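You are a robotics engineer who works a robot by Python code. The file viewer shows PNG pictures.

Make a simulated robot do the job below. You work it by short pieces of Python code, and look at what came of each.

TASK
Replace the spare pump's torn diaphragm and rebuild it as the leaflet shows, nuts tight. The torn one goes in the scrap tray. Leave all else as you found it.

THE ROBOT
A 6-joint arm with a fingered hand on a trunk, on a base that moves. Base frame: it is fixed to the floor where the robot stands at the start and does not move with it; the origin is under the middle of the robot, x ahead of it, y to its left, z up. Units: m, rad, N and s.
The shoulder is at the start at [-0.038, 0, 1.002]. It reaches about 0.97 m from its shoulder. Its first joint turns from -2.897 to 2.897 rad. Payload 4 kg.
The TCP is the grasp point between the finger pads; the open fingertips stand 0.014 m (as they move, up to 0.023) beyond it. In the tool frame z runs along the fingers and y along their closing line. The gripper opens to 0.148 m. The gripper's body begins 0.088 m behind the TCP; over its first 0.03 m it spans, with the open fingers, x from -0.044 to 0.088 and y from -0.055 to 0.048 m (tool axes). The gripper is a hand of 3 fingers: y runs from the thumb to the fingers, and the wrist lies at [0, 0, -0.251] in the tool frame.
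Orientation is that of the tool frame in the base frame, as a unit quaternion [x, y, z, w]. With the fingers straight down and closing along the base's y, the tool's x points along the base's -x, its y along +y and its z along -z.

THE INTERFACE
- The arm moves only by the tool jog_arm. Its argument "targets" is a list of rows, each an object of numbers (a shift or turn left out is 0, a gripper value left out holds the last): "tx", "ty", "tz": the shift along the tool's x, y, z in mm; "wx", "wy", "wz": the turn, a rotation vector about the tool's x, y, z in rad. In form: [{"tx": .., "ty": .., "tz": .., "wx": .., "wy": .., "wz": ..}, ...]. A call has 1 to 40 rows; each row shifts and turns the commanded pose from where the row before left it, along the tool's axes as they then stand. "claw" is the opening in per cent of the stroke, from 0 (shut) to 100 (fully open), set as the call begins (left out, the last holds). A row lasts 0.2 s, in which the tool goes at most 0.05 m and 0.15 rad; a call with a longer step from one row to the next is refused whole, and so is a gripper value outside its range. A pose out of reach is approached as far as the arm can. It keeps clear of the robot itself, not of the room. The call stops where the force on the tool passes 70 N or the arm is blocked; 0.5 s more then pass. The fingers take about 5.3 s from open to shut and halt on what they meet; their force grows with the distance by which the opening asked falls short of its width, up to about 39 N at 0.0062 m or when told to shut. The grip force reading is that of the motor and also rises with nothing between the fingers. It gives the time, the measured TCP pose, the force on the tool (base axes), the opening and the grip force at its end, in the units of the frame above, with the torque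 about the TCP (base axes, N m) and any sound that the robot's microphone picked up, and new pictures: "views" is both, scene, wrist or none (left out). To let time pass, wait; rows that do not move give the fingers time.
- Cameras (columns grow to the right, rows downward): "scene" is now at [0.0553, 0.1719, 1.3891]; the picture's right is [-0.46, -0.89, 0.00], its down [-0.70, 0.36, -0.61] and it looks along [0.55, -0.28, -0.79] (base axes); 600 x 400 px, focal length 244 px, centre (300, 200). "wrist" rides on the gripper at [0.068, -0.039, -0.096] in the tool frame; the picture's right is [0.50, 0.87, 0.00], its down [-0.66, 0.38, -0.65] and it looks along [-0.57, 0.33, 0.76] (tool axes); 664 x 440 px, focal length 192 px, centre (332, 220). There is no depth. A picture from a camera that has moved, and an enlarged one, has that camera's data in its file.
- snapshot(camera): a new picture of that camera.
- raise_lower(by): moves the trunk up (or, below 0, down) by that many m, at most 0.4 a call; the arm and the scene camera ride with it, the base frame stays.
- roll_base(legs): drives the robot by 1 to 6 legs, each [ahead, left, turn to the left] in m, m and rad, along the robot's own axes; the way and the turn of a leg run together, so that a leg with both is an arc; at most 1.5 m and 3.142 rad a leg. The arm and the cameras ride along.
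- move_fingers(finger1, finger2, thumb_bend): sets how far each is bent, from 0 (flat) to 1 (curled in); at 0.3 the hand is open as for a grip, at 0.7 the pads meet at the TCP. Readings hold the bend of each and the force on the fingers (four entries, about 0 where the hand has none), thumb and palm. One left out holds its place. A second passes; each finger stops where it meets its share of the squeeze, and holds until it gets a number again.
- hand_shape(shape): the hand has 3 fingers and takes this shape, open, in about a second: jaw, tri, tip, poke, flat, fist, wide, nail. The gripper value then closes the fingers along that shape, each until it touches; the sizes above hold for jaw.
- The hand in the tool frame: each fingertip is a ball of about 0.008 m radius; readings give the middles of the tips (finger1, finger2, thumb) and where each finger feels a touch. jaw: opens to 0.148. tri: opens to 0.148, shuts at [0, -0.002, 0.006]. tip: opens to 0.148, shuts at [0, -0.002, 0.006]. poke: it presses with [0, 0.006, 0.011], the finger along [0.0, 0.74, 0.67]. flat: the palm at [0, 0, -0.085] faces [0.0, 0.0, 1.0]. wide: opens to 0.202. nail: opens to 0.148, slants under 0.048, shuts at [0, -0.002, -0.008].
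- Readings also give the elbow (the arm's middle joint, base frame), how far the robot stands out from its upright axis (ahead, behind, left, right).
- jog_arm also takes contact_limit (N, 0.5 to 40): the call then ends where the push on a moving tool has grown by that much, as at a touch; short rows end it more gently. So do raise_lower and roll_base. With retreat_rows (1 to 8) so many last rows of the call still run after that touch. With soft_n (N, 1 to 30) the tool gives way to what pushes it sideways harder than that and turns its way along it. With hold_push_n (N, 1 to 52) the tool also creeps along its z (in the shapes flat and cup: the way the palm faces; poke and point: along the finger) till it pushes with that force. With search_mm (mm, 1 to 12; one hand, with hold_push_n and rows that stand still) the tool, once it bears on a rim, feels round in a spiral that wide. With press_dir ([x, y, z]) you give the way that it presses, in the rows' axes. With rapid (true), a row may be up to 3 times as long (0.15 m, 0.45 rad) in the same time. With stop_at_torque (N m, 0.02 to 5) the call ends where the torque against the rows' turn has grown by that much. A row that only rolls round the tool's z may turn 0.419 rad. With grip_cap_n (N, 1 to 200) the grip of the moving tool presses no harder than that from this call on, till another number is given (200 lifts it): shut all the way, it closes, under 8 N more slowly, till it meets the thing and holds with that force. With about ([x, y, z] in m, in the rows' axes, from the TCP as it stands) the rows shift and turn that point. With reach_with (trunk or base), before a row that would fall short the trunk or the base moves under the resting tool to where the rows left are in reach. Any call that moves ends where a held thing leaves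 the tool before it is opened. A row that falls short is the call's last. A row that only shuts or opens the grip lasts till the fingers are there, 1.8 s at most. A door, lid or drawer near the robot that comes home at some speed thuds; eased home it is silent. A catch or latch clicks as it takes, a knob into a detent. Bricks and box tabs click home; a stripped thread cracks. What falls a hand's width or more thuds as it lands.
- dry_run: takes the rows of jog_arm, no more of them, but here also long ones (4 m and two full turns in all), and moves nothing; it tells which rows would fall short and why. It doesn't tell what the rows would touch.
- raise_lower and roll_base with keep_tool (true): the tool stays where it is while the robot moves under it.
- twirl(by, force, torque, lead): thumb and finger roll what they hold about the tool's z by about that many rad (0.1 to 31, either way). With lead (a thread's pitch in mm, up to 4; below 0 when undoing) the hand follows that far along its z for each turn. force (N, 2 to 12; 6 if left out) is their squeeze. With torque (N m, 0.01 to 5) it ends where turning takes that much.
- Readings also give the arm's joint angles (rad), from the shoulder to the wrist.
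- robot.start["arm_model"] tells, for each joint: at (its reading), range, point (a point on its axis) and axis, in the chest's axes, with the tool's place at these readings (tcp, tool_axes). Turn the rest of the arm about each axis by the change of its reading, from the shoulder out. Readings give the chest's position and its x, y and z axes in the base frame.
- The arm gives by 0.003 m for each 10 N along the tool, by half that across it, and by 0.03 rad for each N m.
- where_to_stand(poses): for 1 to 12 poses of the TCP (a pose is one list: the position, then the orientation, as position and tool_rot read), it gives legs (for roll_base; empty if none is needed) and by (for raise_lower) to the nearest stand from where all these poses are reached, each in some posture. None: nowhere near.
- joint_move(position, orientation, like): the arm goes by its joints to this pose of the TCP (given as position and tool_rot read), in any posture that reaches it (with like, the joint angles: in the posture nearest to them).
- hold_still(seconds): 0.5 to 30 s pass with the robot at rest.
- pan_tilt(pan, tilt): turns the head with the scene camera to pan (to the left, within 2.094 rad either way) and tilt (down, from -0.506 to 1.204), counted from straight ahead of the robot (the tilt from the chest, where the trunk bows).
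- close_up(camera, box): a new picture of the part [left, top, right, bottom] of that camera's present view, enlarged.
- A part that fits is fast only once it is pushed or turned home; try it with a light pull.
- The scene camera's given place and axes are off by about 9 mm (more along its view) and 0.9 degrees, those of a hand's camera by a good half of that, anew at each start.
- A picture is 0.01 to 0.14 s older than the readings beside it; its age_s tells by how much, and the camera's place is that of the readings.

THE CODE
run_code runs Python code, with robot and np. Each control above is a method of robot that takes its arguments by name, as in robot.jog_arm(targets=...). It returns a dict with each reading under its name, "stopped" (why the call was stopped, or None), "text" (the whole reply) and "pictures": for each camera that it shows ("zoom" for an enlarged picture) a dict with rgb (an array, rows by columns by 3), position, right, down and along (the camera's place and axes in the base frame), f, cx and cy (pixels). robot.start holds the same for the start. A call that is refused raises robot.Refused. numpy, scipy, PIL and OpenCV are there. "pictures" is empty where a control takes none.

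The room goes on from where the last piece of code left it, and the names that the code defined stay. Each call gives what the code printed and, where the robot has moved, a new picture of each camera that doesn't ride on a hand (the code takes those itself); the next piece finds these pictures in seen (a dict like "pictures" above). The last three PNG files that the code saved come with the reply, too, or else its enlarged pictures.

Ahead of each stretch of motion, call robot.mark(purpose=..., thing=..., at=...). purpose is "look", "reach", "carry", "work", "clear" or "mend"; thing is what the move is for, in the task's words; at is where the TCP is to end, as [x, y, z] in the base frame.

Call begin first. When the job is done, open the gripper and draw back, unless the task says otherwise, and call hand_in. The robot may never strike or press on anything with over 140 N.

Request:
begin()

```text
The code runs in /workdir/runs/start0.
t: 0.0
position: [0.2315, -0.308, 1.0287]
tool_rot: [0.001, 1.0, -0.001, 0.001]
force: [1.0, -0.6, 0.1]
moment: [0.0, 0.0, -0.01]
grip_width: 0.1478
grip_force: 0.1
shape: jaw
bend: [0.3, 0.3, 0.3]
finger forces: [0.0, 0.1, 0.0, 0.0, 0.0, 0.0]
fingertips: [[0.0712, 0.0405, 0.0061], [-0.071, 0.0413, 0.0057], [0.0003, -0.0826, 0.0055]]
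joint angles: [0.972, -0.028, 0.0, 1.854, 0.175, 1.208, -2.595]
elbow: [0.0503, -0.0232, 1.3716]
trunk travel left (down, up): [-0.151, 0.166]
robot x, y, heading: [0.0016, 0.0011, 0.0]
stands out: [0.314, 0.316, 0.356, 0.398]
chest position: [-0.0675, -0.0003, 1.0083]
chest axes: [[0.9807, 0.0, -0.1956], [0.0, 1.0, 0.0], [0.1956, 0.0, 0.9807]]
head pan, tilt: [-0.478, 0.909]
at 0 s; pictures: scene
```

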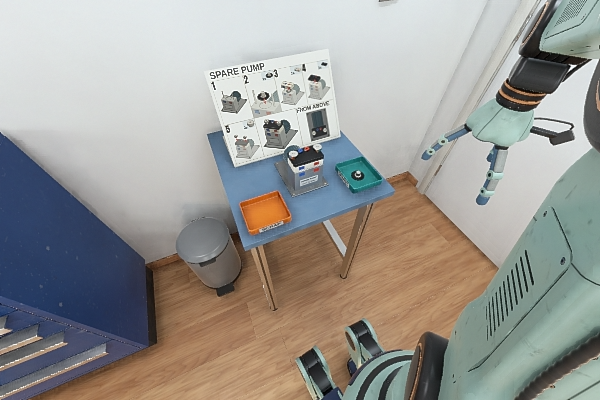

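```python
from PIL import Image
def save(p, name, scale=1):
    im=Image.fromarray(np.asarray(p['rgb']).astype(np.uint8))
    if scale!=1: im=im.resize((int(im.width*scale),int(im.height*scale)),Image.LANCZOS)
    im.save(name)
print(robot.start.keys())
print(robot.start['arm_model'])
r=robot.close_up(camera='scene',box=[200,45,345,170]); z1=r['pictures']['zoom']; save(z1,'z1.png')
print(r['text']); print({k:(v if k!='rgb' else v.shape) for k,v in z1.items()})
r=robot.close_up(camera='scene',box=[230,130,395,240]); z2=r['pictures']['zoom']; save(z2,'z2.png')
```

```text
dict_keys(['stopped', 'text', 't', 'position', 'tool_rot', 'force', 'moment', 'grip_width', 'grip_force', 'shape', 'bend', 'finger forces', 'fingertips', 'joint angles', 'elbow', 'trunk travel left (down, up)', 'robot x, y, heading', 'stands out', 'chest position', 'chest axes', 'head pan, tilt', 'pictures', 'arm_model'])
{'at': [0.97162, -0.0274, 0.0, 1.85424, 0.17383, 1.20777, -2.59565], 'range': [[-2.86234, 2.86234], [-1.46608, 2.05949], [0.0, 0.0], [0.03491, 2.56563], [-2.86234, 2.86234], [-2.00713, 2.00713], [-3.00197, 3.00197]], 'point': [[0.03, 0.0, -0.1675], [0.03, 0.0, 0.0], [0.0283, 0.0025, 0.1123], [0.0456, -0.0229, 0.3753], [0.1114, -0.1192, 0.3841], [0.2396, -0.307, 0.3246], [0.2533, -0.307, 0.2559]], 'axis': [[0.0, 0.0, -1.0], [0.8258, 0.5639, 0.0], [0.0, 0.0, 0.0], [0.8258, 0.5639, 0.0], [0.5455, -0.7989, -0.2532], [0.8381, 0.5192, 0.1674], [0.1958, 0.0001, -0.9806]], 'slides': [False, False, False, False, False, False, False], 'tcp': [0.2887, -0.3069, 0.0787], 'tool_axes': [[-0.9806, 0.0, -0.1958], [0.0, 1.0, 0.0001], [0.1958, 0.0001, -0.9806]]}
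3.20 times; it has an f, cx and cy of its own
{'position': array([0.0553, 0.1719, 1.3891]), 'right': array([-0.4596, -0.8881,  0.    ]), 'down': array([-0.7007,  0.3626, -0.6145]), 'along': array([ 0.5458, -0.2824, -0.7889]), 'f': 782.5, 'cx': 388.0, 'cy': 496.0, 'age_s': 0.027, 'rgb': (400, 600, 3)}
at 0 s; pictures: z1.png, z2.png
```

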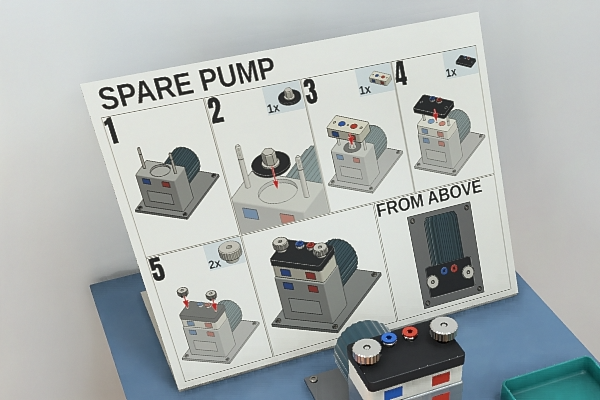

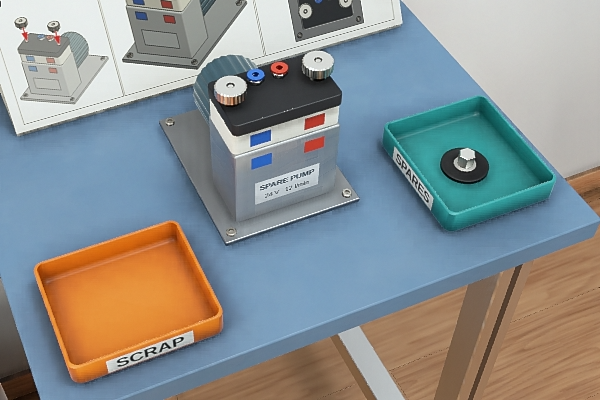

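```python
def zoom(box,name,cam='scene',scale=2):
    r=robot.close_up(camera=cam,box=box); z=r['pictures']['zoom']; save(z,name,scale); return z
za=zoom([205,58,295,118],'za.png')
zb=zoom([260,55,350,115],'zb.png')
zc=zoom([245,98,345,163],'zc.png')
```

```text
at 0 s; pictures: za.png, zb.png, zc.png
```

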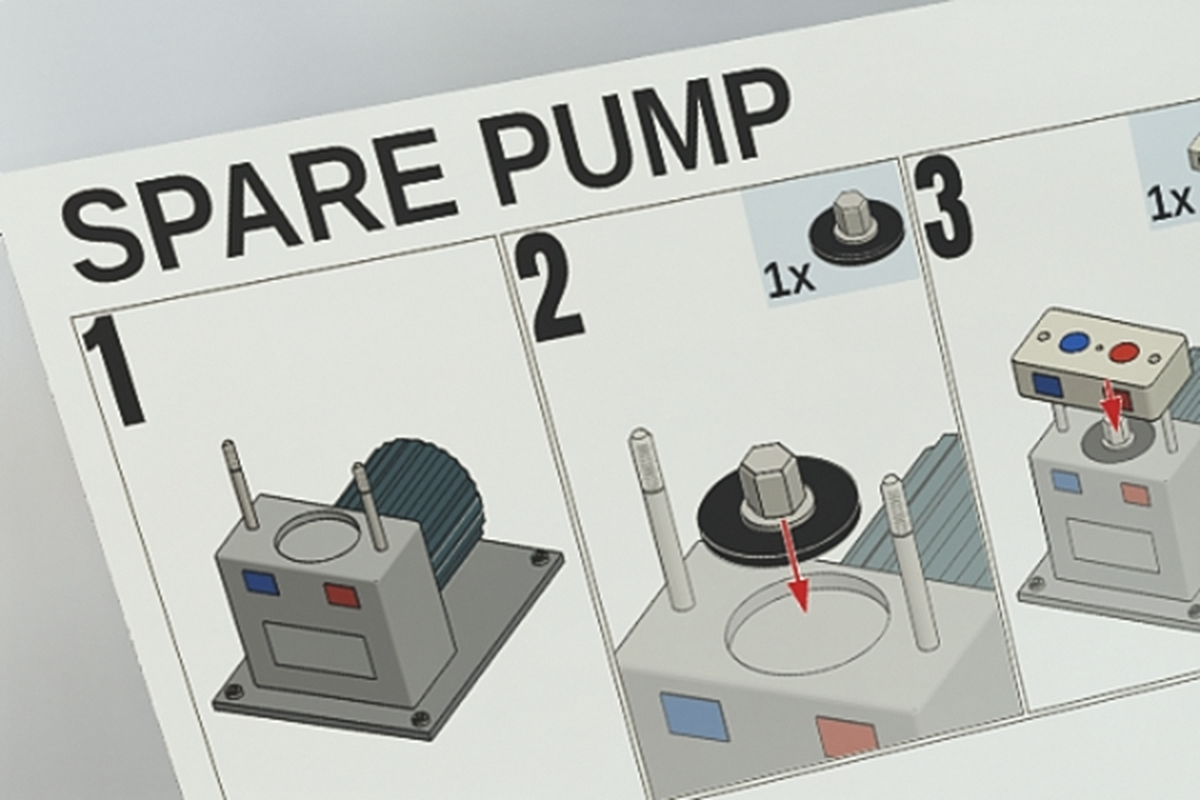

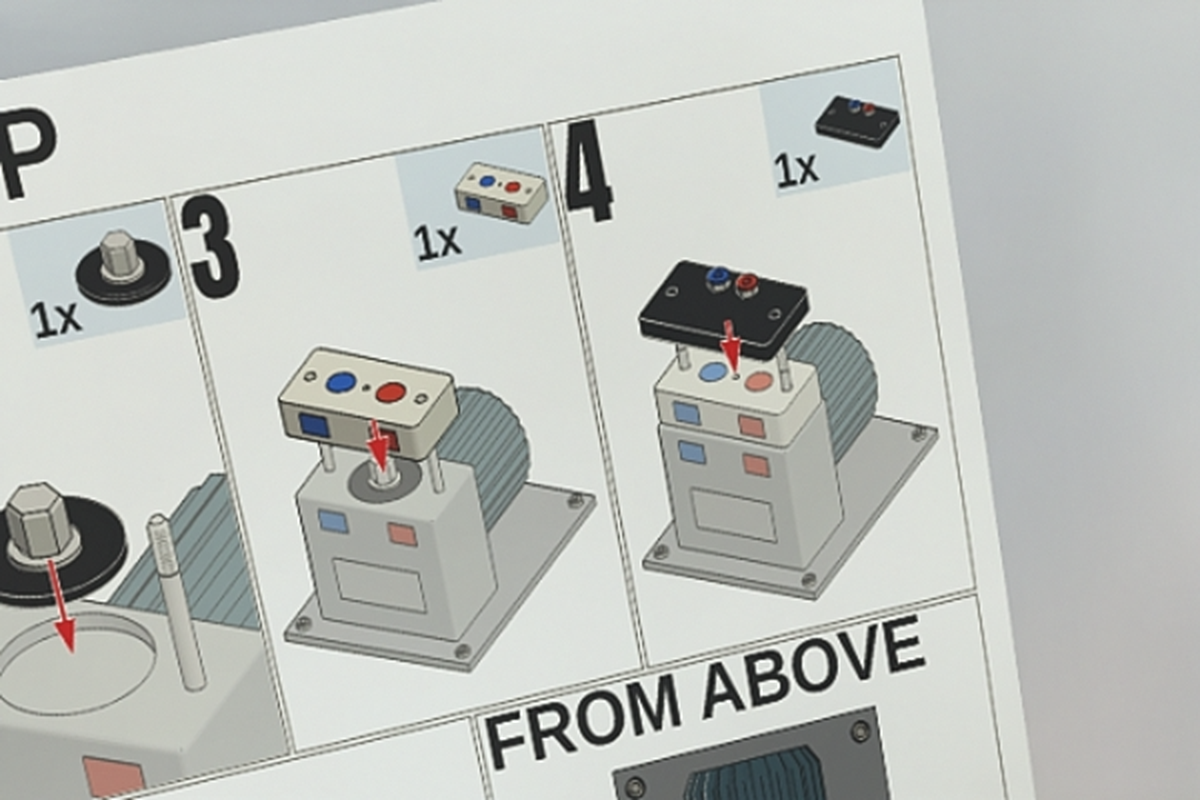

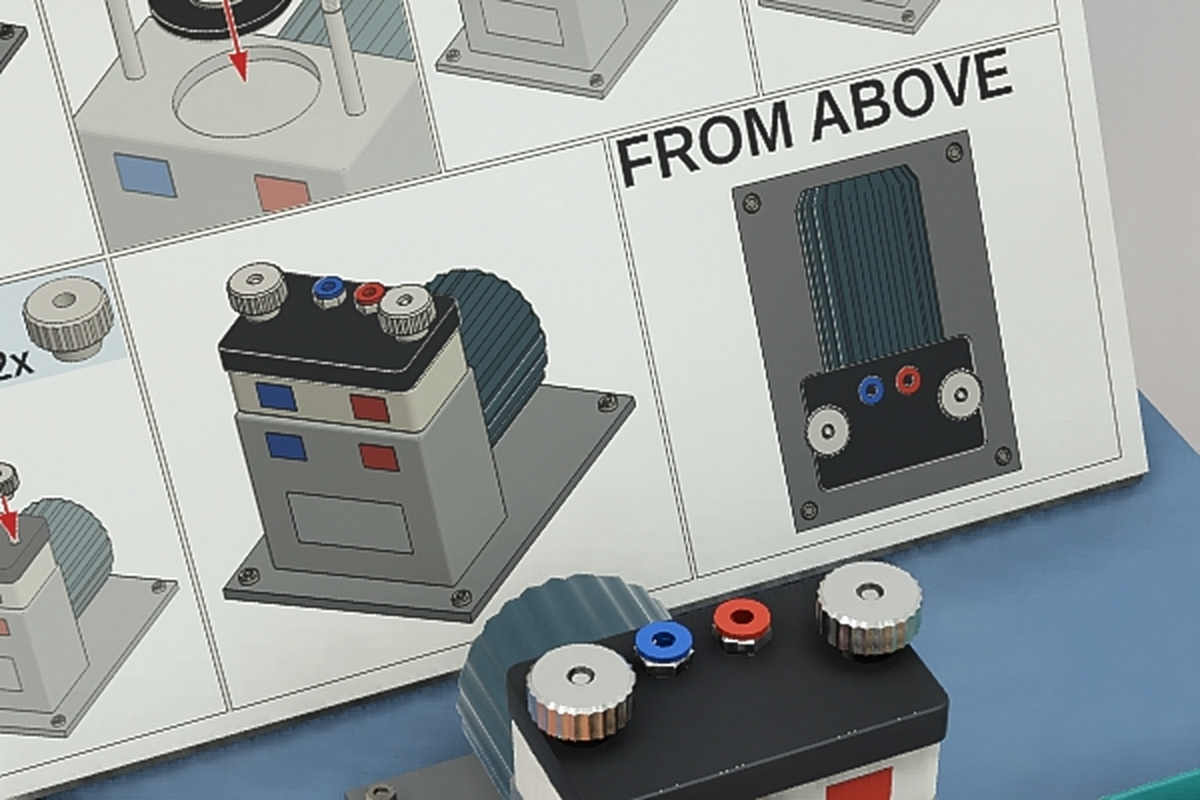

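```python
zp=zoom([255,135,355,201],'zp.png')
zs=zoom([310,140,410,206],'zs.png')
zt=zoom([215,180,315,246],'zt.png')
for z in (zp,zs,zt): print({k:(v if k!='rgb' else v.shape) for k,v in z.items()})
```

```text
{'position': array([0.0553, 0.1719, 1.3891]), 'right': array([-0.4596, -0.8881,  0.    ]), 'down': array([-0.7007,  0.3626, -0.6145]), 'along': array([ 0.5458, -0.2824, -0.7889]), 'f': 1467.2, 'cx': 270.0, 'cy': 392.0, 'age_s': 0.027, 'rgb': (400, 600, 3)}
{'position': array([0.0553, 0.1719, 1.3891]), 'right': array([-0.4596, -0.8881,  0.    ]), 'down': array([-0.7007,  0.3626, -0.6145]), 'along': array([ 0.5458, -0.2824, -0.7889]), 'f': 1467.2, 'cx': -60.0, 'cy': 362.0, 'age_s': 0.027, 'rgb': (400, 600, 3)}
{'position': array([0.0553, 0.1719, 1.3891]), 'right': array([-0.4596, -0.8881,  0.    ]), 'down': array([-0.7007,  0.3626, -0.6145]), 'along': array([ 0.5458, -0.2824, -0.7889]), 'f': 1467.2, 'cx': 510.0, 'cy': 122.0, 'age_s': 0.027, 'rgb': (400, 600, 3)}
at 0 s; pictures: zp.png, zs.png, zt.png
```

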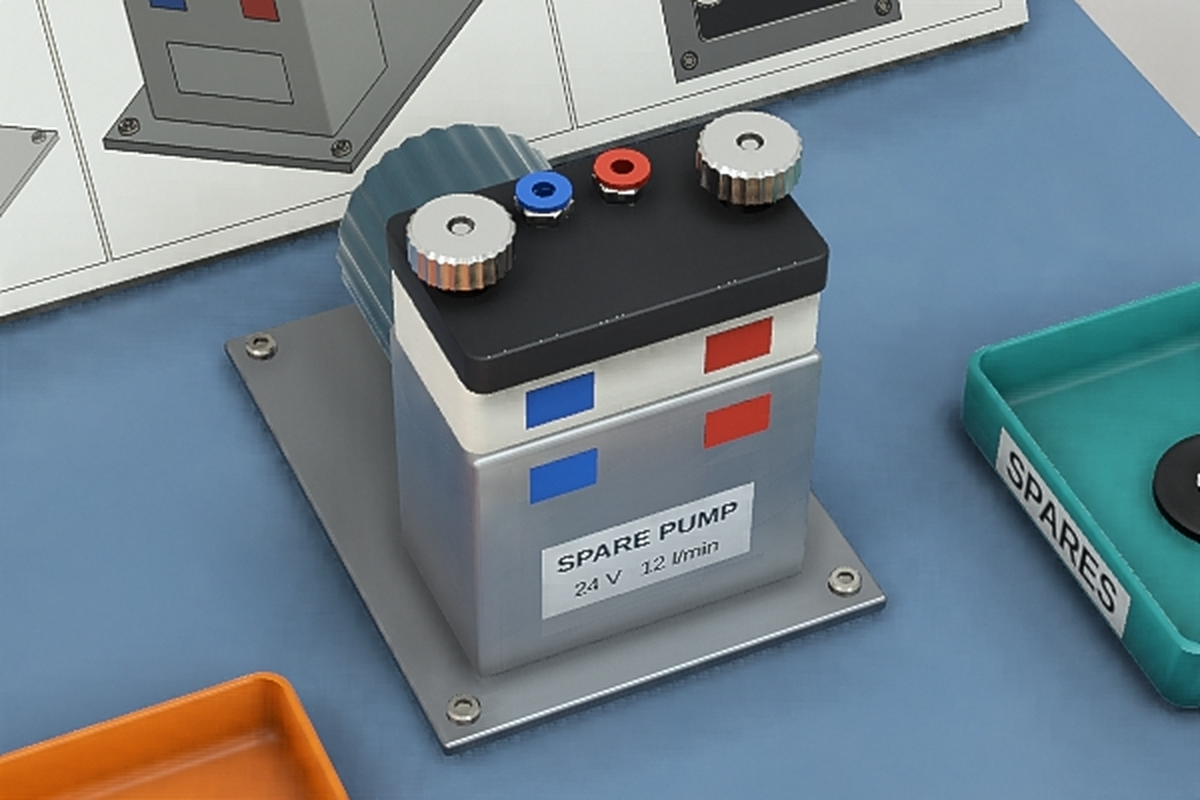

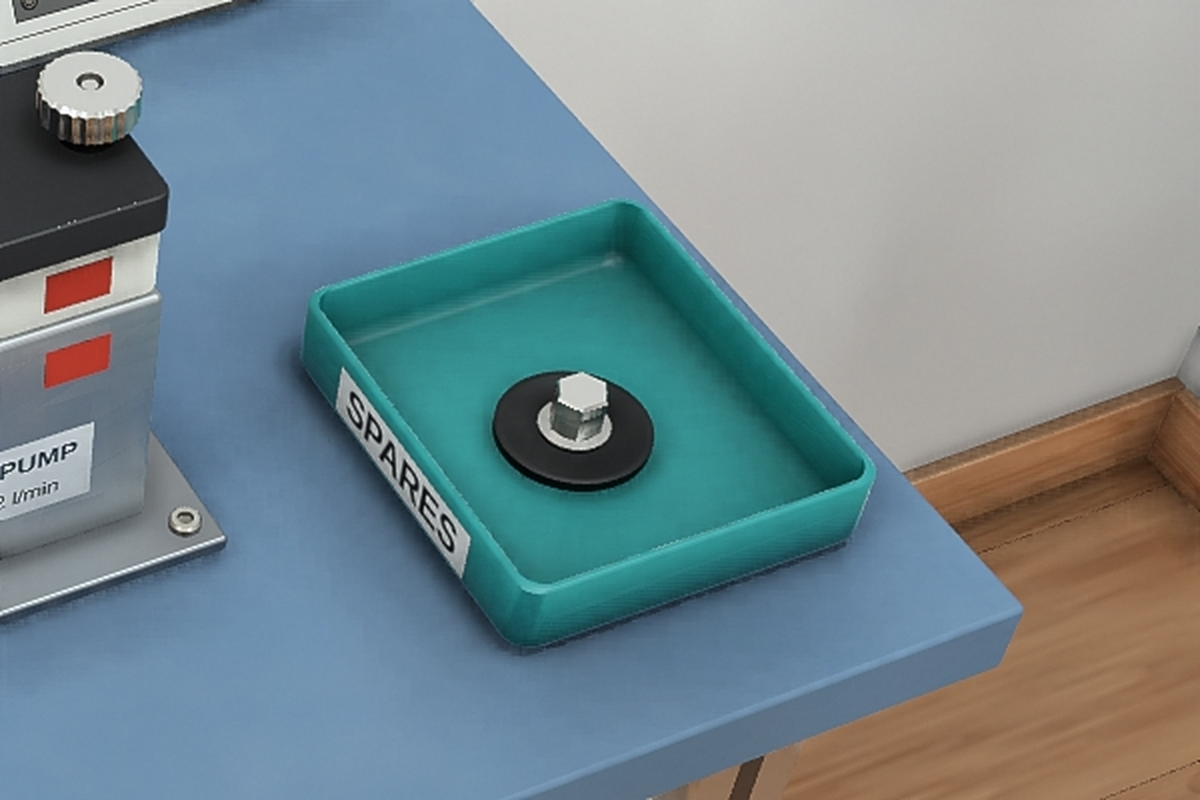

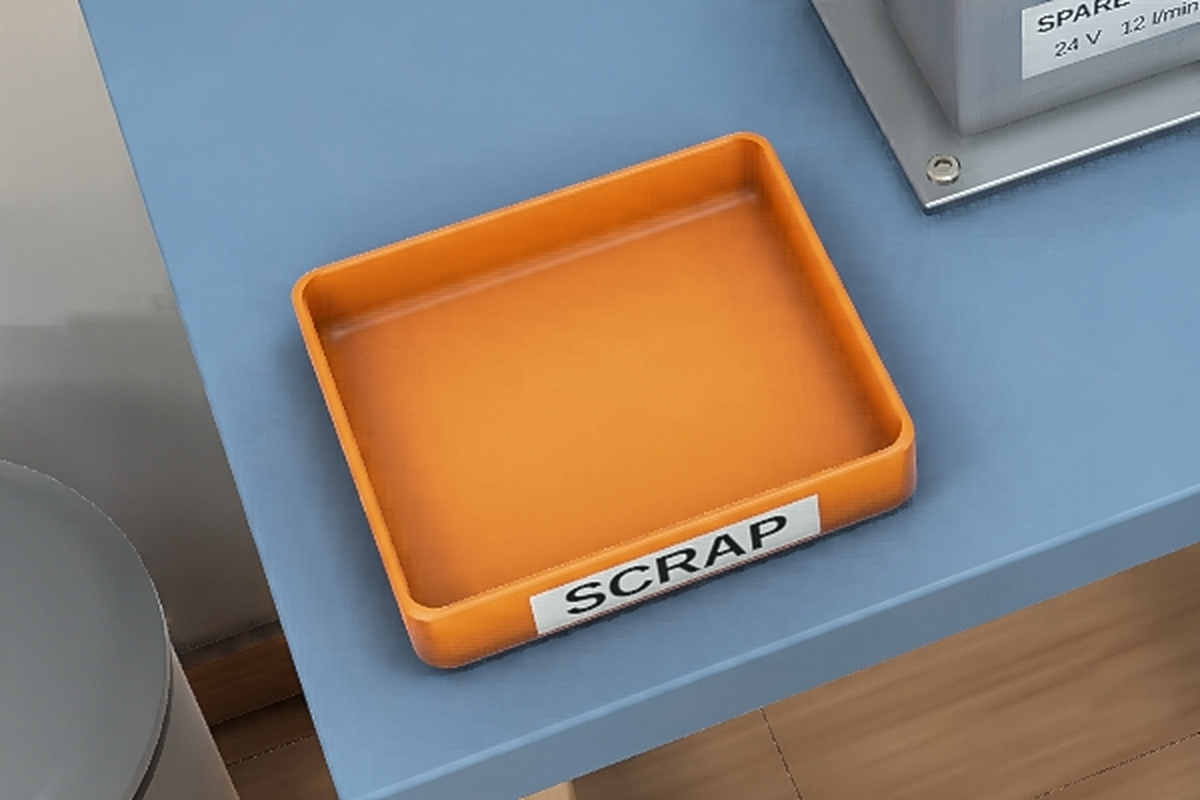

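```python
r=robot.snapshot(camera='wrist'); w0=r['pictures']['wrist']; save(w0,'w0.png',2)
print({k:(v if k!='rgb' else v.shape) for k,v in w0.items()})
s0=robot.snapshot(camera='scene')['pictures']['scene']; save(s0,'s0.png',2)
zl=zoom([225,180,420,320],'zl.png')
print({k:(v if k!='rgb' else v.shape) for k,v in zl.items()})
```

```text
{'position': array([ 0.162 , -0.3471,  1.1267]), 'right': array([-5.016e-01,  8.651e-01, -8.000e-04]), 'down': array([0.6541, 0.3799, 0.654 ]), 'along': array([ 0.5662,  0.3275, -0.7564]), 'f': 191.7, 'cx': 332.0, 'cy': 220.0, 'age_s': 0.027, 'rgb': (440, 664, 3)}
{'position': array([0.0553, 0.1719, 1.3891]), 'right': array([-0.4596, -0.8881,  0.    ]), 'down': array([-0.7007,  0.3626, -0.6145]), 'along': array([ 0.5458, -0.2824, -0.7889]), 'f': 698.7, 'cx': 235.7, 'cy': 57.1, 'age_s': 0.027, 'rgb': (400, 600, 3)}
at 0 s; pictures: w0.png, s0.png, zl.png
```

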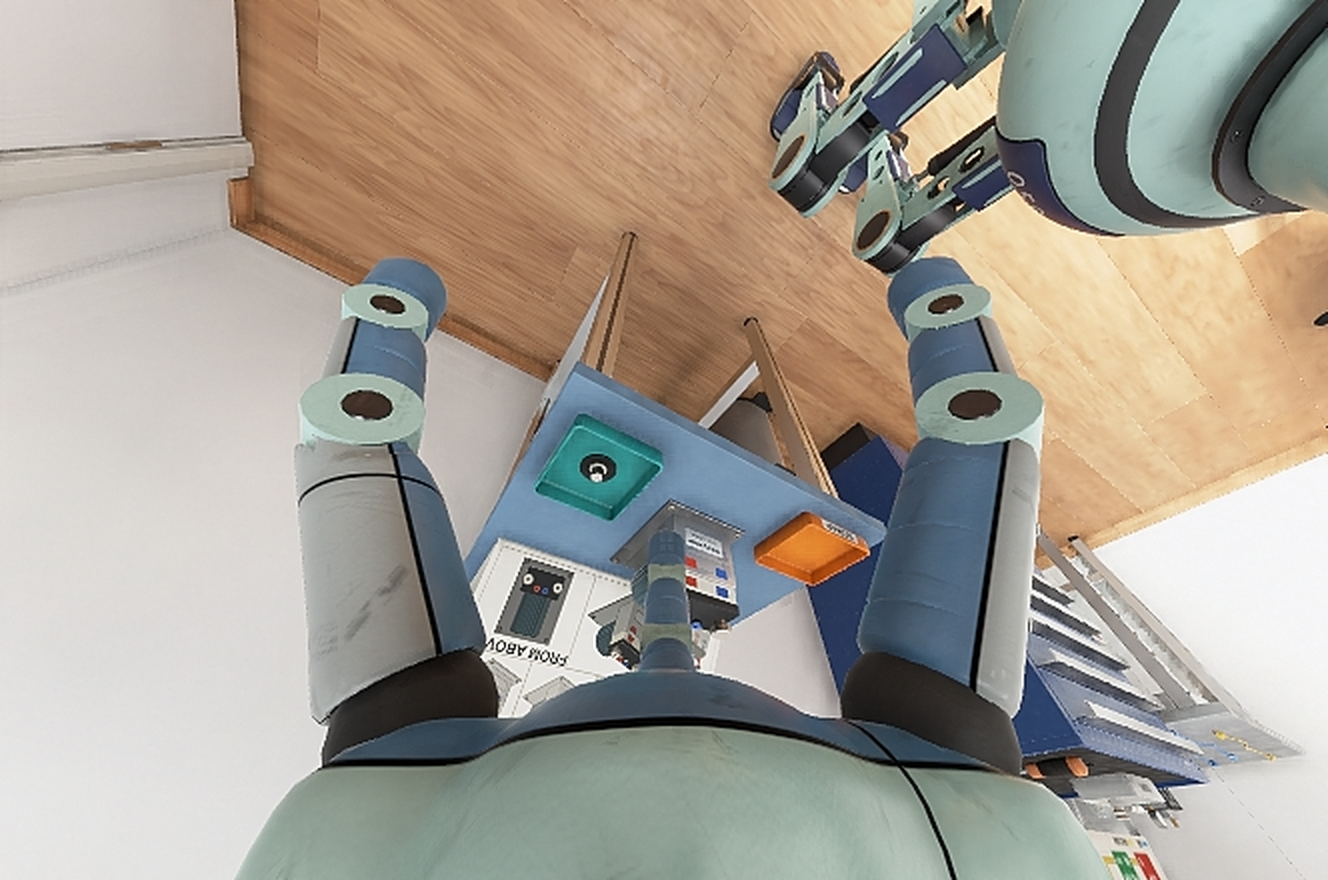

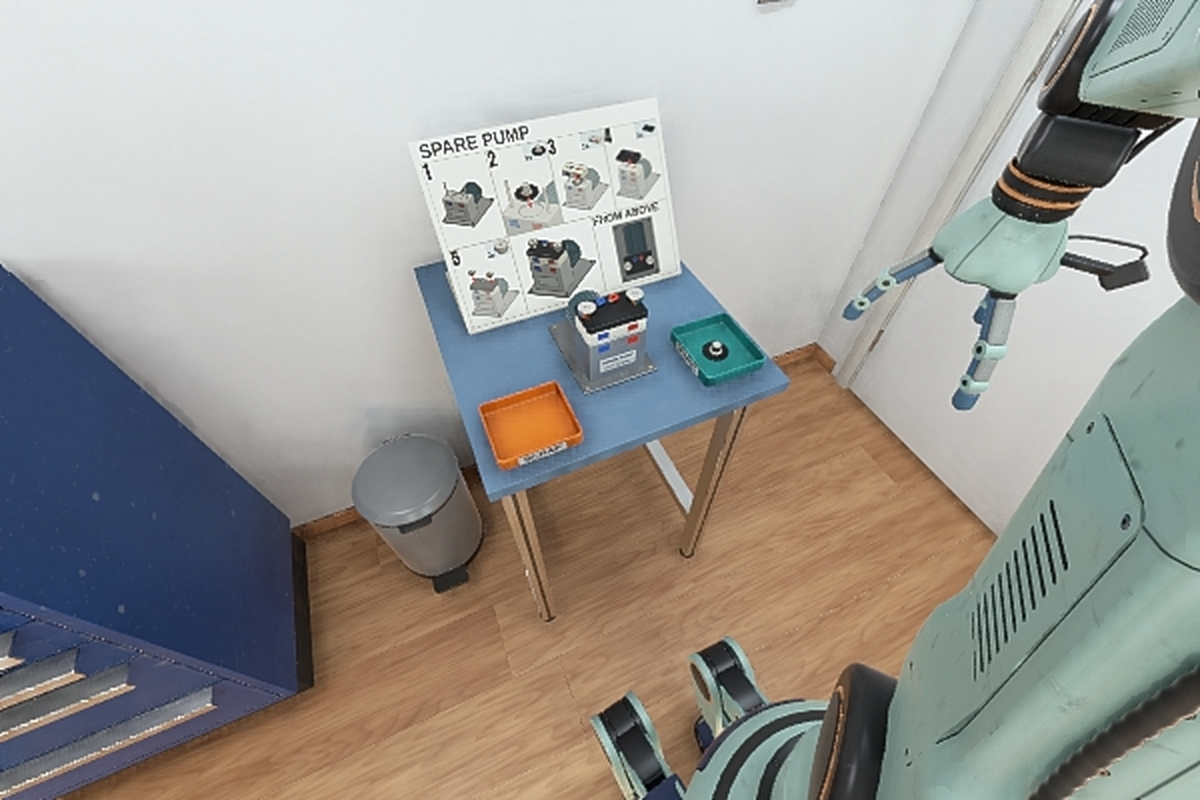

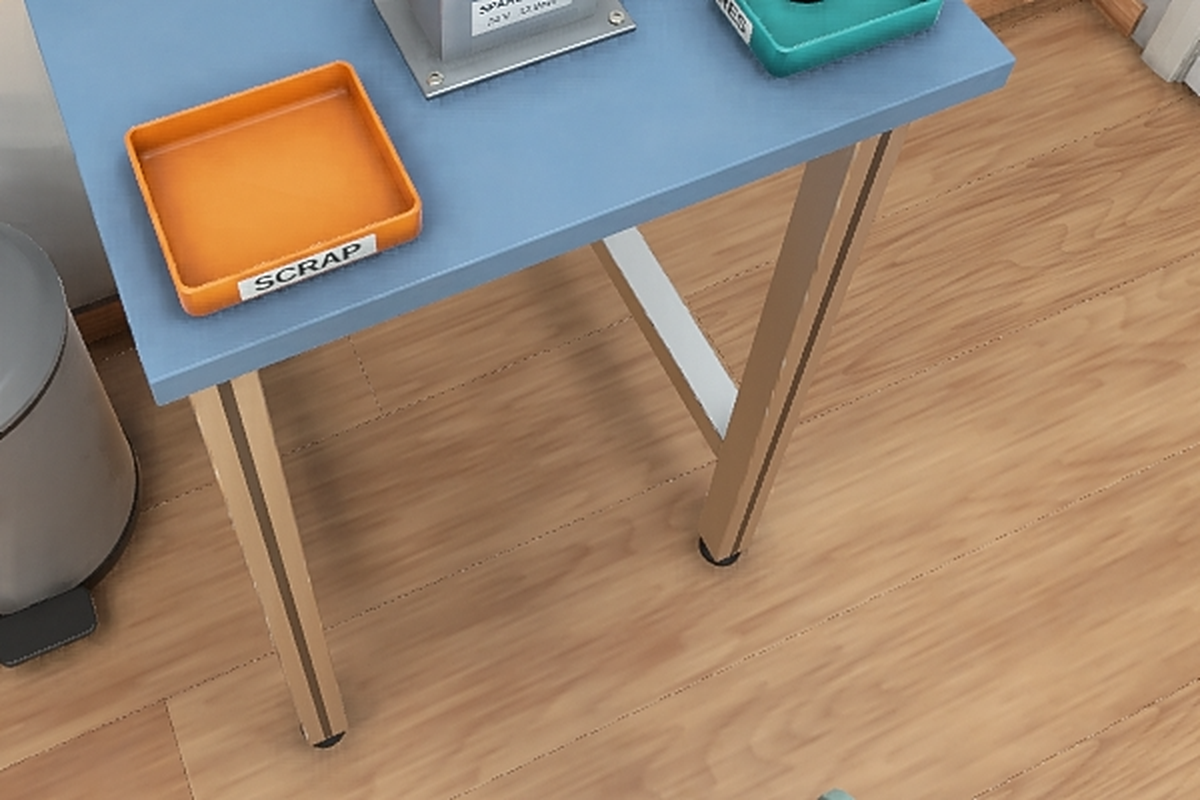

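```python
wa=zoom([290,235,410,335],'wa.png','wrist')
wb=zoom([240,170,360,270],'wb.png','wrist')
wc=zoom([345,225,455,305],'wc.png','wrist')
for z in (wa,wb,wc): print({k:(v if k!='rgb' else v.shape) for k,v in z.items()})
```

```text
{'position': array([ 0.162 , -0.3471,  1.1267]), 'right': array([-5.016e-01,  8.651e-01, -8.000e-04]), 'down': array([0.6541, 0.3799, 0.654 ]), 'along': array([ 0.5662,  0.3275, -0.7564]), 'f': 843.4, 'cx': 252.8, 'cy': -66.0, 'age_s': 0.027, 'rgb': (440, 664, 3)}
{'position': array([ 0.162 , -0.3471,  1.1267]), 'right': array([-5.016e-01,  8.651e-01, -8.000e-04]), 'down': array([0.6541, 0.3799, 0.654 ]), 'along': array([ 0.5662,  0.3275, -0.7564]), 'f': 843.4, 'cx': 472.8, 'cy': 220.0, 'age_s': 0.027, 'rgb': (440, 664, 3)}
{'position': array([ 0.162 , -0.3471,  1.1267]), 'right': array([-5.016e-01,  8.651e-01, -8.000e-04]), 'down': array([0.6541, 0.3799, 0.654 ]), 'along': array([ 0.5662,  0.3275, -0.7564]), 'f': 1054.2, 'cx': -42.0, 'cy': -27.5, 'age_s': 0.027, 'rgb': (440, 664, 3)}
at 0 s; pictures: wa.png, wb.png, wc.png
```

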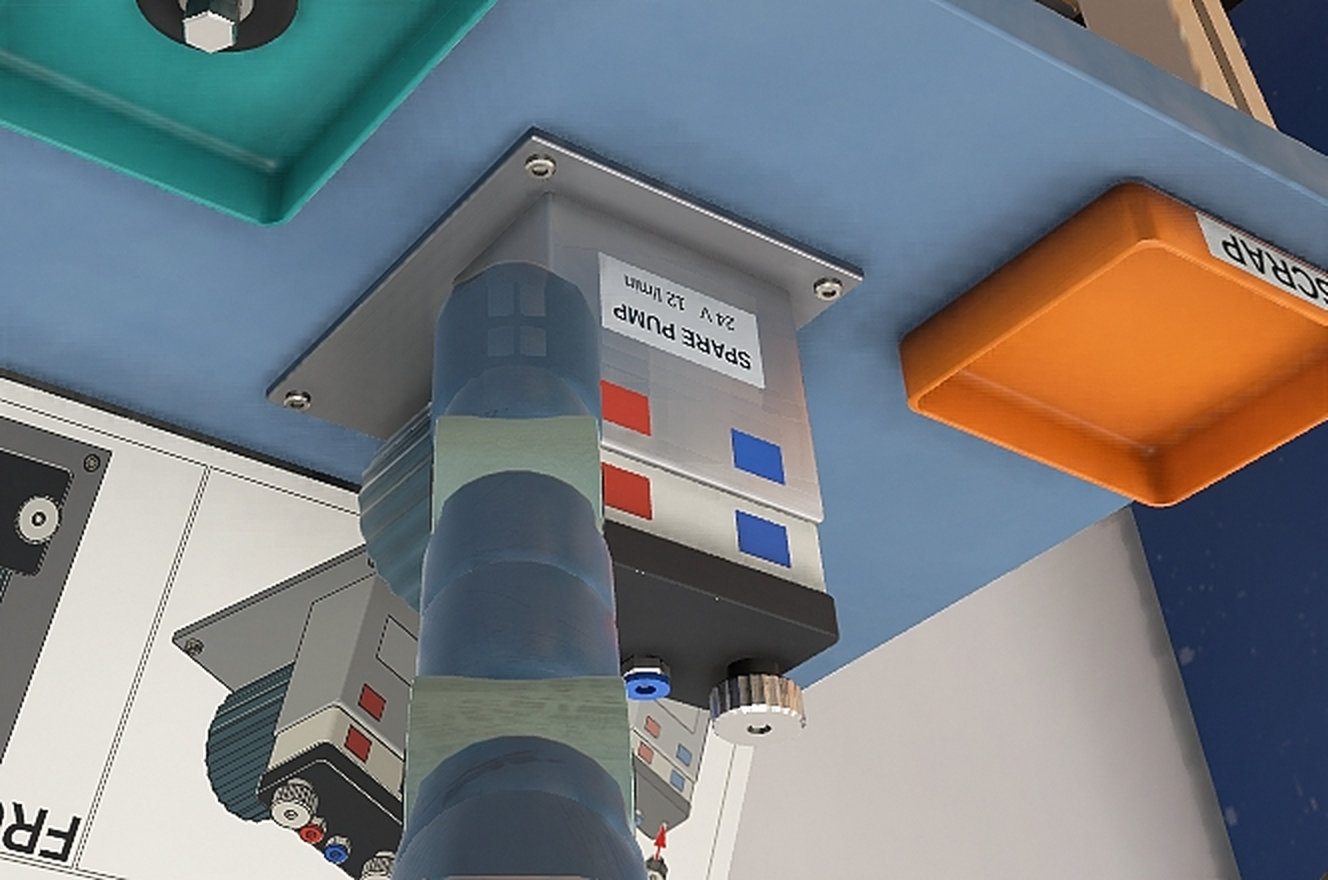

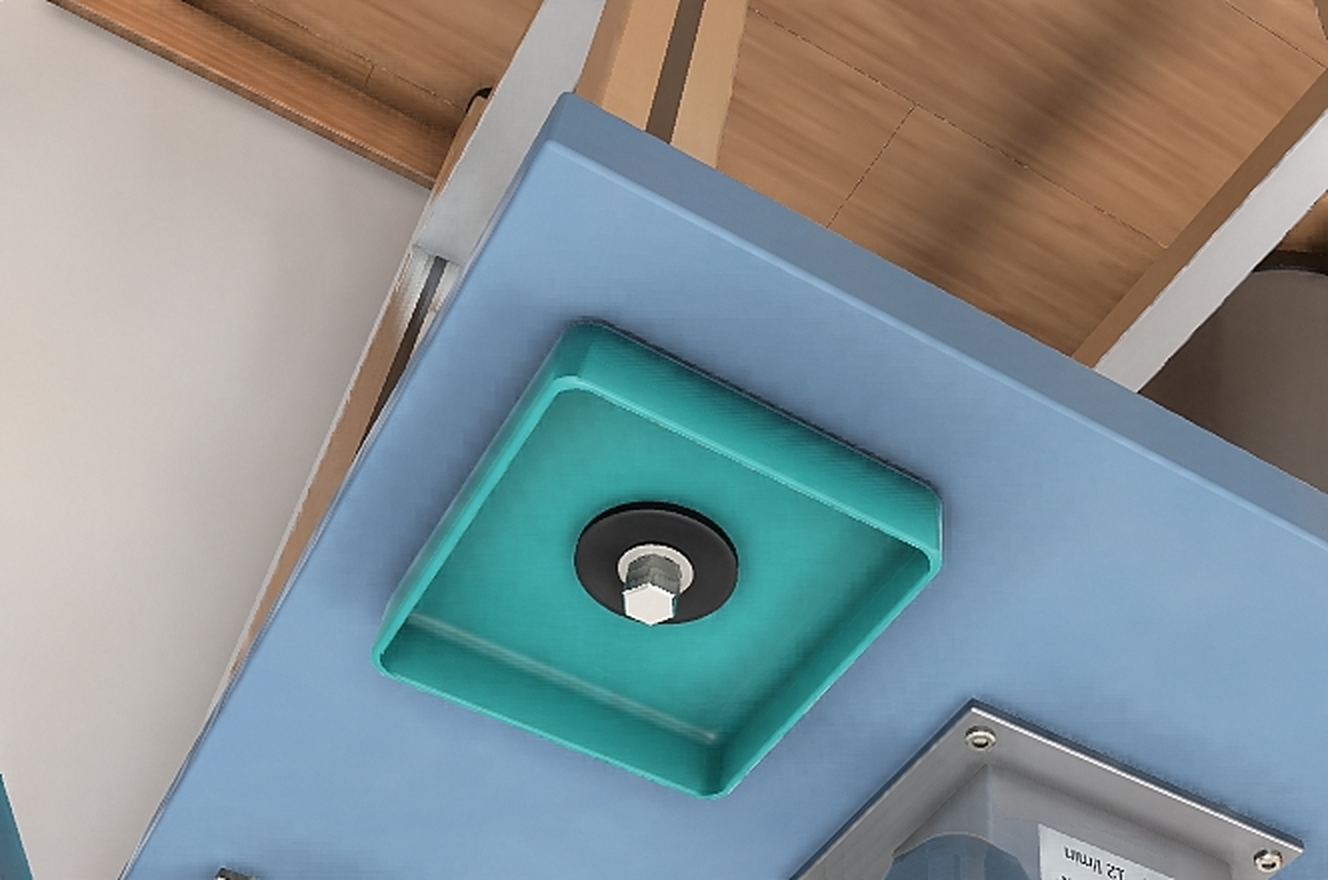

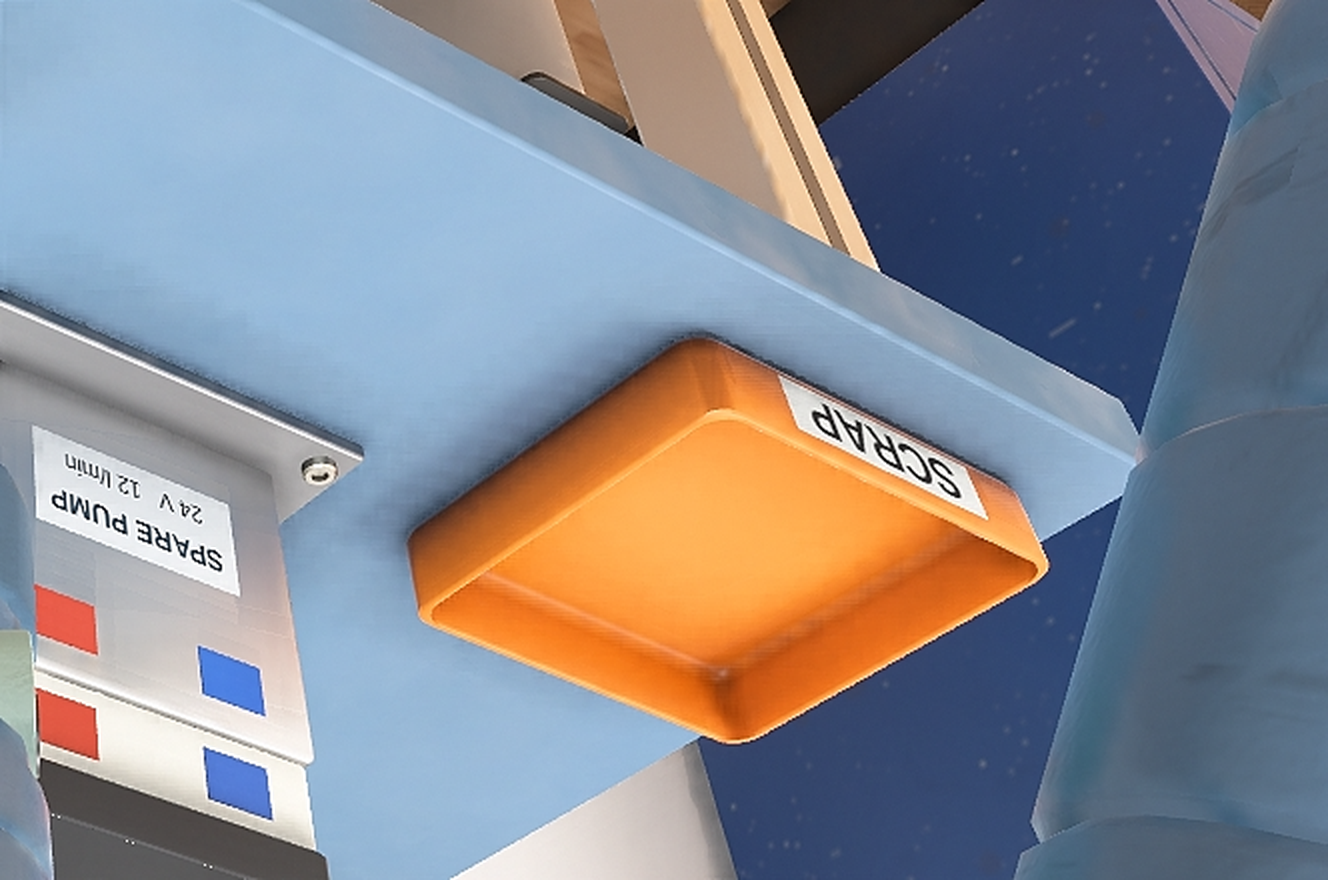

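```python
from scipy.spatial.transform import Rotation as Rot
np.set_printoptions(precision=4,suppress=True,linewidth=150)
def ray(p,u,v,s=2):
    u=u/s; v=v/s
    d=np.array(p['along'])+np.array(p['right'])*(u-p['cx'])/p['f']+np.array(p['down'])*(v-p['cy'])/p['f']
    return np.array(p['position'],float), d/np.linalg.norm(d)
def tri(*rs):
    A=np.zeros((3,3));b=np.zeros(3)
    for o,d in rs:
        M=np.eye(3)-np.outer(d,d);A+=M;b+=M@o
    x=np.linalg.solve(A,b)
    return x,[round(float(np.linalg.norm(np.cross(x-o,d)))*1000,1) for o,d in rs]
def onz(r,z):
    o,d=r; return o+d*(z-o[2])/d[2]
def proj(p,X,s=2):
    d=np.array(X)-p['position']; z=d@p['along']
    return np.array([(p['cx']+p['f']*(d@p['right'])/z)*s,(p['cy']+p['f']*(d@p['down'])/z)*s])
pairs={
'screwFR':((zp,844,578),(wa,540,167)),
'screwFL':((zp,463,707),(wa,828,290)),
'plateFR':((zp,886,599),(wa,534,135)),
'plateFL':((zp,447,747),(wa,863,277)),
'nutL':((zp,461,226),(wa,759,727)),
'blueport':((zp,544,189),(wa,647,689)),
'lab_tl':((zp,542,550),(wa,764,388)),
'lab_bl':((zp,543,620),(wa,756,316)),
'lab_br':((zp,750,550),(wa,599,253)),
'blue_lo_tl':((zp,530,468),(wa,784,485)),
'blue_hi_tl':((zp,526,392),(wa,791,567)),
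'hex':((zs,582,391),(wb,648,604)),
'tableFR':((zs,1022,607),(wb,549,141)),
'scrap_tr':((zt,818,494),(wc,797,428)),
'scrap_tl':((zt,530,597),(wc,988,520)),
'tableFL':((zl,152,384),(wc,1140,457)),
}
for k,(a,b) in pairs.items(): print(k,*tri(ray(*a),ray(*b)))
print(onz(ray(zl,720,555),0.0),onz(ray(zl,325,737),0.0), onz(ray(w0,628,236),0),onz(ray(w0,750,321),0))
```

```text
screwFR [ 0.4888 -0.1429  0.8077] [5.6, 5.6]
screwFL [ 0.496  -0.0326  0.8071] [5.4, 5.4]
plateFR [ 0.4793 -0.1503  0.8053] [5.9, 5.9]
plateFL [ 0.4883 -0.0241  0.8039] [5.4, 5.4]
nutL [ 0.5303 -0.053   0.933 ] [4.2, 4.2]
blueport [ 0.5415 -0.0807  0.9248] [4.3, 4.3]
lab_tl [ 0.502  -0.059   0.8473] [5.1, 5.1]
lab_bl [ 0.5012 -0.0587  0.8224] [5.6, 5.6]
lab_br [ 0.4973 -0.1179  0.8233] [5.7, 5.7]
blue_lo_tl [ 0.5025 -0.0562  0.8773] [4.8, 4.8]
blue_hi_tl [ 0.5044 -0.0563  0.9007] [4.4, 4.4]
hex [ 0.4681 -0.2542  0.8232] [6.1, 6.1]
tableFR [ 0.3659 -0.3254  0.8019] [6.5, 6.5]
scrap_tr [0.4113 0.0419 0.8202] [5.0, 5.0]
scrap_tl [0.4156 0.1114 0.8201] [4.6, 4.6]
tableFL [0.3992 0.1653 0.7924] [4.3, 4.3]
[ 0.3988 -0.2889  0.    ] [0.4234 0.1356 0.    ] [ 0.4326 -0.3021  0.    ] [0.4563 0.1268 0.    ]
at 0 s; pictures: none, as the robot has not moved
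```

```python
Z=0.80
for n,(u,v) in dict(lbl=(470,333),lbr=(681,273),tFL=(489,494),tFR=(789,381),tBL=(415,267)).items(): print(n,onz(ray(s0,u,v),Z))
bl=onz(ray(s0,470,333),Z); br=onz(ray(s0,681,273),Z); e=(bl-br)/np.linalg.norm(bl-br)
for b,(u,v) in ((bl,(408,142)),(br,(656,98))):
    o,d=ray(s0,u,v); t=((b-o)@e)/(d@e); print('top',o+t*d)
print('nuts',onz(ray(zp,461,226),0.933),onz(ray(zp,750,142),0.933), 'dia',np.linalg.norm(onz(ray(zp,407,230),0.933)-onz(ray(zp,516,230),0.933)))
print('ports',onz(ray(zp,544,189),0.9248),onz(ray(zp,622,166),0.9248))
print('scrap rim',[onz(ray(zt,*q),0.825) for q in [(288,280),(760,126),(920,445),(412,622)]])
print('spares rim',[onz(ray(zs,*q),0.825) for q in [(303,292),(630,193),(884,475),(527,598)]])
print('baseplate',[onz(ray(zp,*q),0.804) for q in [(447,747),(886,599),(224,343)]])
def Rdown(yaw): # yaw about base z from the standard fingers-down pose
    return Rot.from_euler('z',yaw)*Rot.from_quat([0,1,0,0])
for P in ([0.53,-0.053,0.93],[0.527,-0.125,0.93],[0.527,-0.09,1.02],[0.468,-0.254,0.82],[0.46,0.075,0.82],[0.43,-0.09,0.81],[0.59,0.08,0.81],[0.59,-0.24,0.81]):
    print(P,robot.where_to_stand(poses=[list(P)+list(Rdown(-np.pi/2-0.06).as_quat())])['text'])
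```

```text
lbl [0.694  0.0917 0.8   ]
lbr [ 0.6653 -0.3183  0.8   ]
tFL [0.3901 0.1647 0.8   ]
tFR [ 0.3598 -0.3207  0.8   ]
tBL [0.9177 0.1292 0.8   ]
top [0.8611 0.08   1.0474]
top [ 0.818  -0.329   1.0519]
nuts [ 0.5245 -0.0503  0.933 ] [ 0.5196 -0.1245  0.933 ] dia 0.0251777002445526
ports [ 0.5356 -0.0777  0.9248] [ 0.5344 -0.0982  0.9248]
scrap rim [array([0.517 , 0.1319, 0.825 ]), array([0.5091, 0.0108, 0.825 ]), array([0.4039, 0.0176, 0.825 ]), array([0.4132, 0.1383, 0.825 ])]
spares rim [array([ 0.5259, -0.2027,  0.825 ]), array([ 0.5174, -0.3067,  0.825 ]), array([ 0.3983, -0.3005,  0.825 ]), array([ 0.4064, -0.1934,  0.825 ])]
baseplate [array([ 0.4816, -0.022 ,  0.804 ]), array([ 0.4732, -0.1479,  0.804 ]), array([ 0.6438, -0.0308,  0.804 ])]
[0.53, -0.053, 0.93] legs: []
by: 0.1
[0.527, -0.125, 0.93] legs: []
by: 0.1
[0.527, -0.09, 1.02] legs: [[0.075, 0.0, 0.0]]
by: 0.0
[0.468, -0.254, 0.82] legs: []
by: 0.0
[0.46, 0.075, 0.82] legs: []
by: 0.0
[0.43, -0.09, 0.81] legs: []
by: 0.0
[0.59, 0.08, 0.81] legs: [[0.075, 0.0, 0.0]]
by: 0.0
[0.59, -0.24, 0.81] legs: [[0.075, -0.075, 0.0]]
by: 0.0
at 0 s; pictures: scene
```

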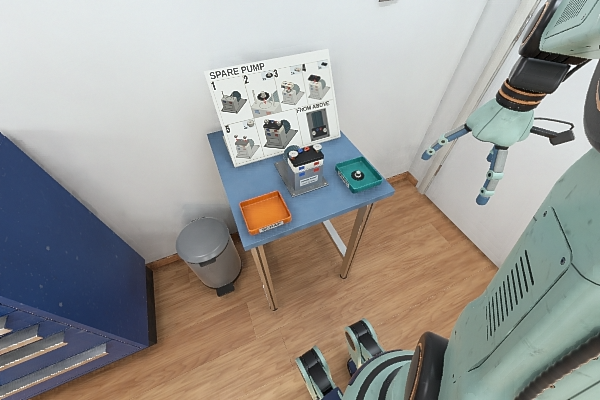

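```python
st=robot.start
def pose(r): return np.array(r['position'],float),Rot.from_quat(r['tool_rot'])
def row(p0,R0,p1,R1):
    t=R0.inv().apply(np.array(p1)-p0)*1000; w=(R0.inv()*R1).as_rotvec()
    return dict(tx=float(t[0]),ty=float(t[1]),tz=float(t[2]),wx=float(w[0]),wy=float(w[1]),wz=float(w[2]))
p0,R0=pose(st)
Rw=Rdown(-np.pi/2-0.065)
PS=([0.53,-0.053,0.93],[0.527,-0.125,0.93],[0.527,-0.09,1.02],[0.468,-0.254,0.82],[0.468,-0.254,0.98],[0.46,0.075,0.82],[0.43,-0.09,0.81],[0.59,0.08,0.81],[0.59,0.08,0.99],[0.59,-0.24,0.81],[0.59,-0.24,0.99])
for P in PS:
    print(P,robot.dry_run(targets=[row(p0,R0,P,Rw)])['text'])
print(robot.where_to_stand(poses=[list(P)+list(Rw.as_quat()) for P in PS])['text'])
```

```text
[0.53, -0.053, 0.93] every row is in reach
fingertips at the last pose, as now bent (base frame): [[0.575, 0.017, 0.924], [0.566, -0.125, 0.924], [0.447, -0.046, 0.924]]
[0.527, -0.125, 0.93] every row is in reach
fingertips at the last pose, as now bent (base frame): [[0.572, -0.055, 0.924], [0.563, -0.197, 0.923], [0.444, -0.118, 0.924]]
[0.527, -0.09, 1.02] every row is in reach
fingertips at the last pose, as now bent (base frame): [[0.572, -0.02, 1.014], [0.563, -0.162, 1.013], [0.444, -0.083, 1.014]]
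[0.468, -0.254, 0.82] every row is in reach
fingertips at the last pose, as now bent (base frame): [[0.513, -0.184, 0.813], [0.504, -0.325, 0.813], [0.385, -0.247, 0.814]]
[0.468, -0.254, 0.98] every row is in reach
fingertips at the last pose, as now bent (base frame): [[0.513, -0.184, 0.973], [0.504, -0.326, 0.973], [0.386, -0.247, 0.974]]
[0.46, 0.075, 0.82] every row is in reach
fingertips at the last pose, as now bent (base frame): [[0.504, 0.145, 0.814], [0.495, 0.004, 0.814], [0.377, 0.082, 0.814]]
[0.43, -0.09, 0.81] every row is in reach
fingertips at the last pose, as now bent (base frame): [[0.474, -0.02, 0.804], [0.465, -0.162, 0.804], [0.347, -0.083, 0.804]]
[0.59, 0.08, 0.81] every row is in reach
fingertips at the last pose, as now bent (base frame): [[0.634, 0.151, 0.804], [0.625, 0.009, 0.804], [0.507, 0.087, 0.804]]
[0.59, 0.08, 0.99] every row is in reach
fingertips at the last pose, as now bent (base frame): [[0.634, 0.15, 0.984], [0.625, 0.008, 0.984], [0.507, 0.087, 0.984]]
[0.59, -0.24, 0.81] every row is in reach
fingertips at the last pose, as now bent (base frame): [[0.635, -0.169, 0.803], [0.626, -0.311, 0.803], [0.507, -0.233, 0.803]]
[0.59, -0.24, 0.99] every row is in reach
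fingertips at the last pose, as now bent (base frame): [[0.635, -0.17, 0.983], [0.626, -0.312, 0.983], [0.508, -0.233, 0.983]]
legs: [[0.15, 0.0, 0.0]]
by: 0.0
at 0 s; pictures: scene
```

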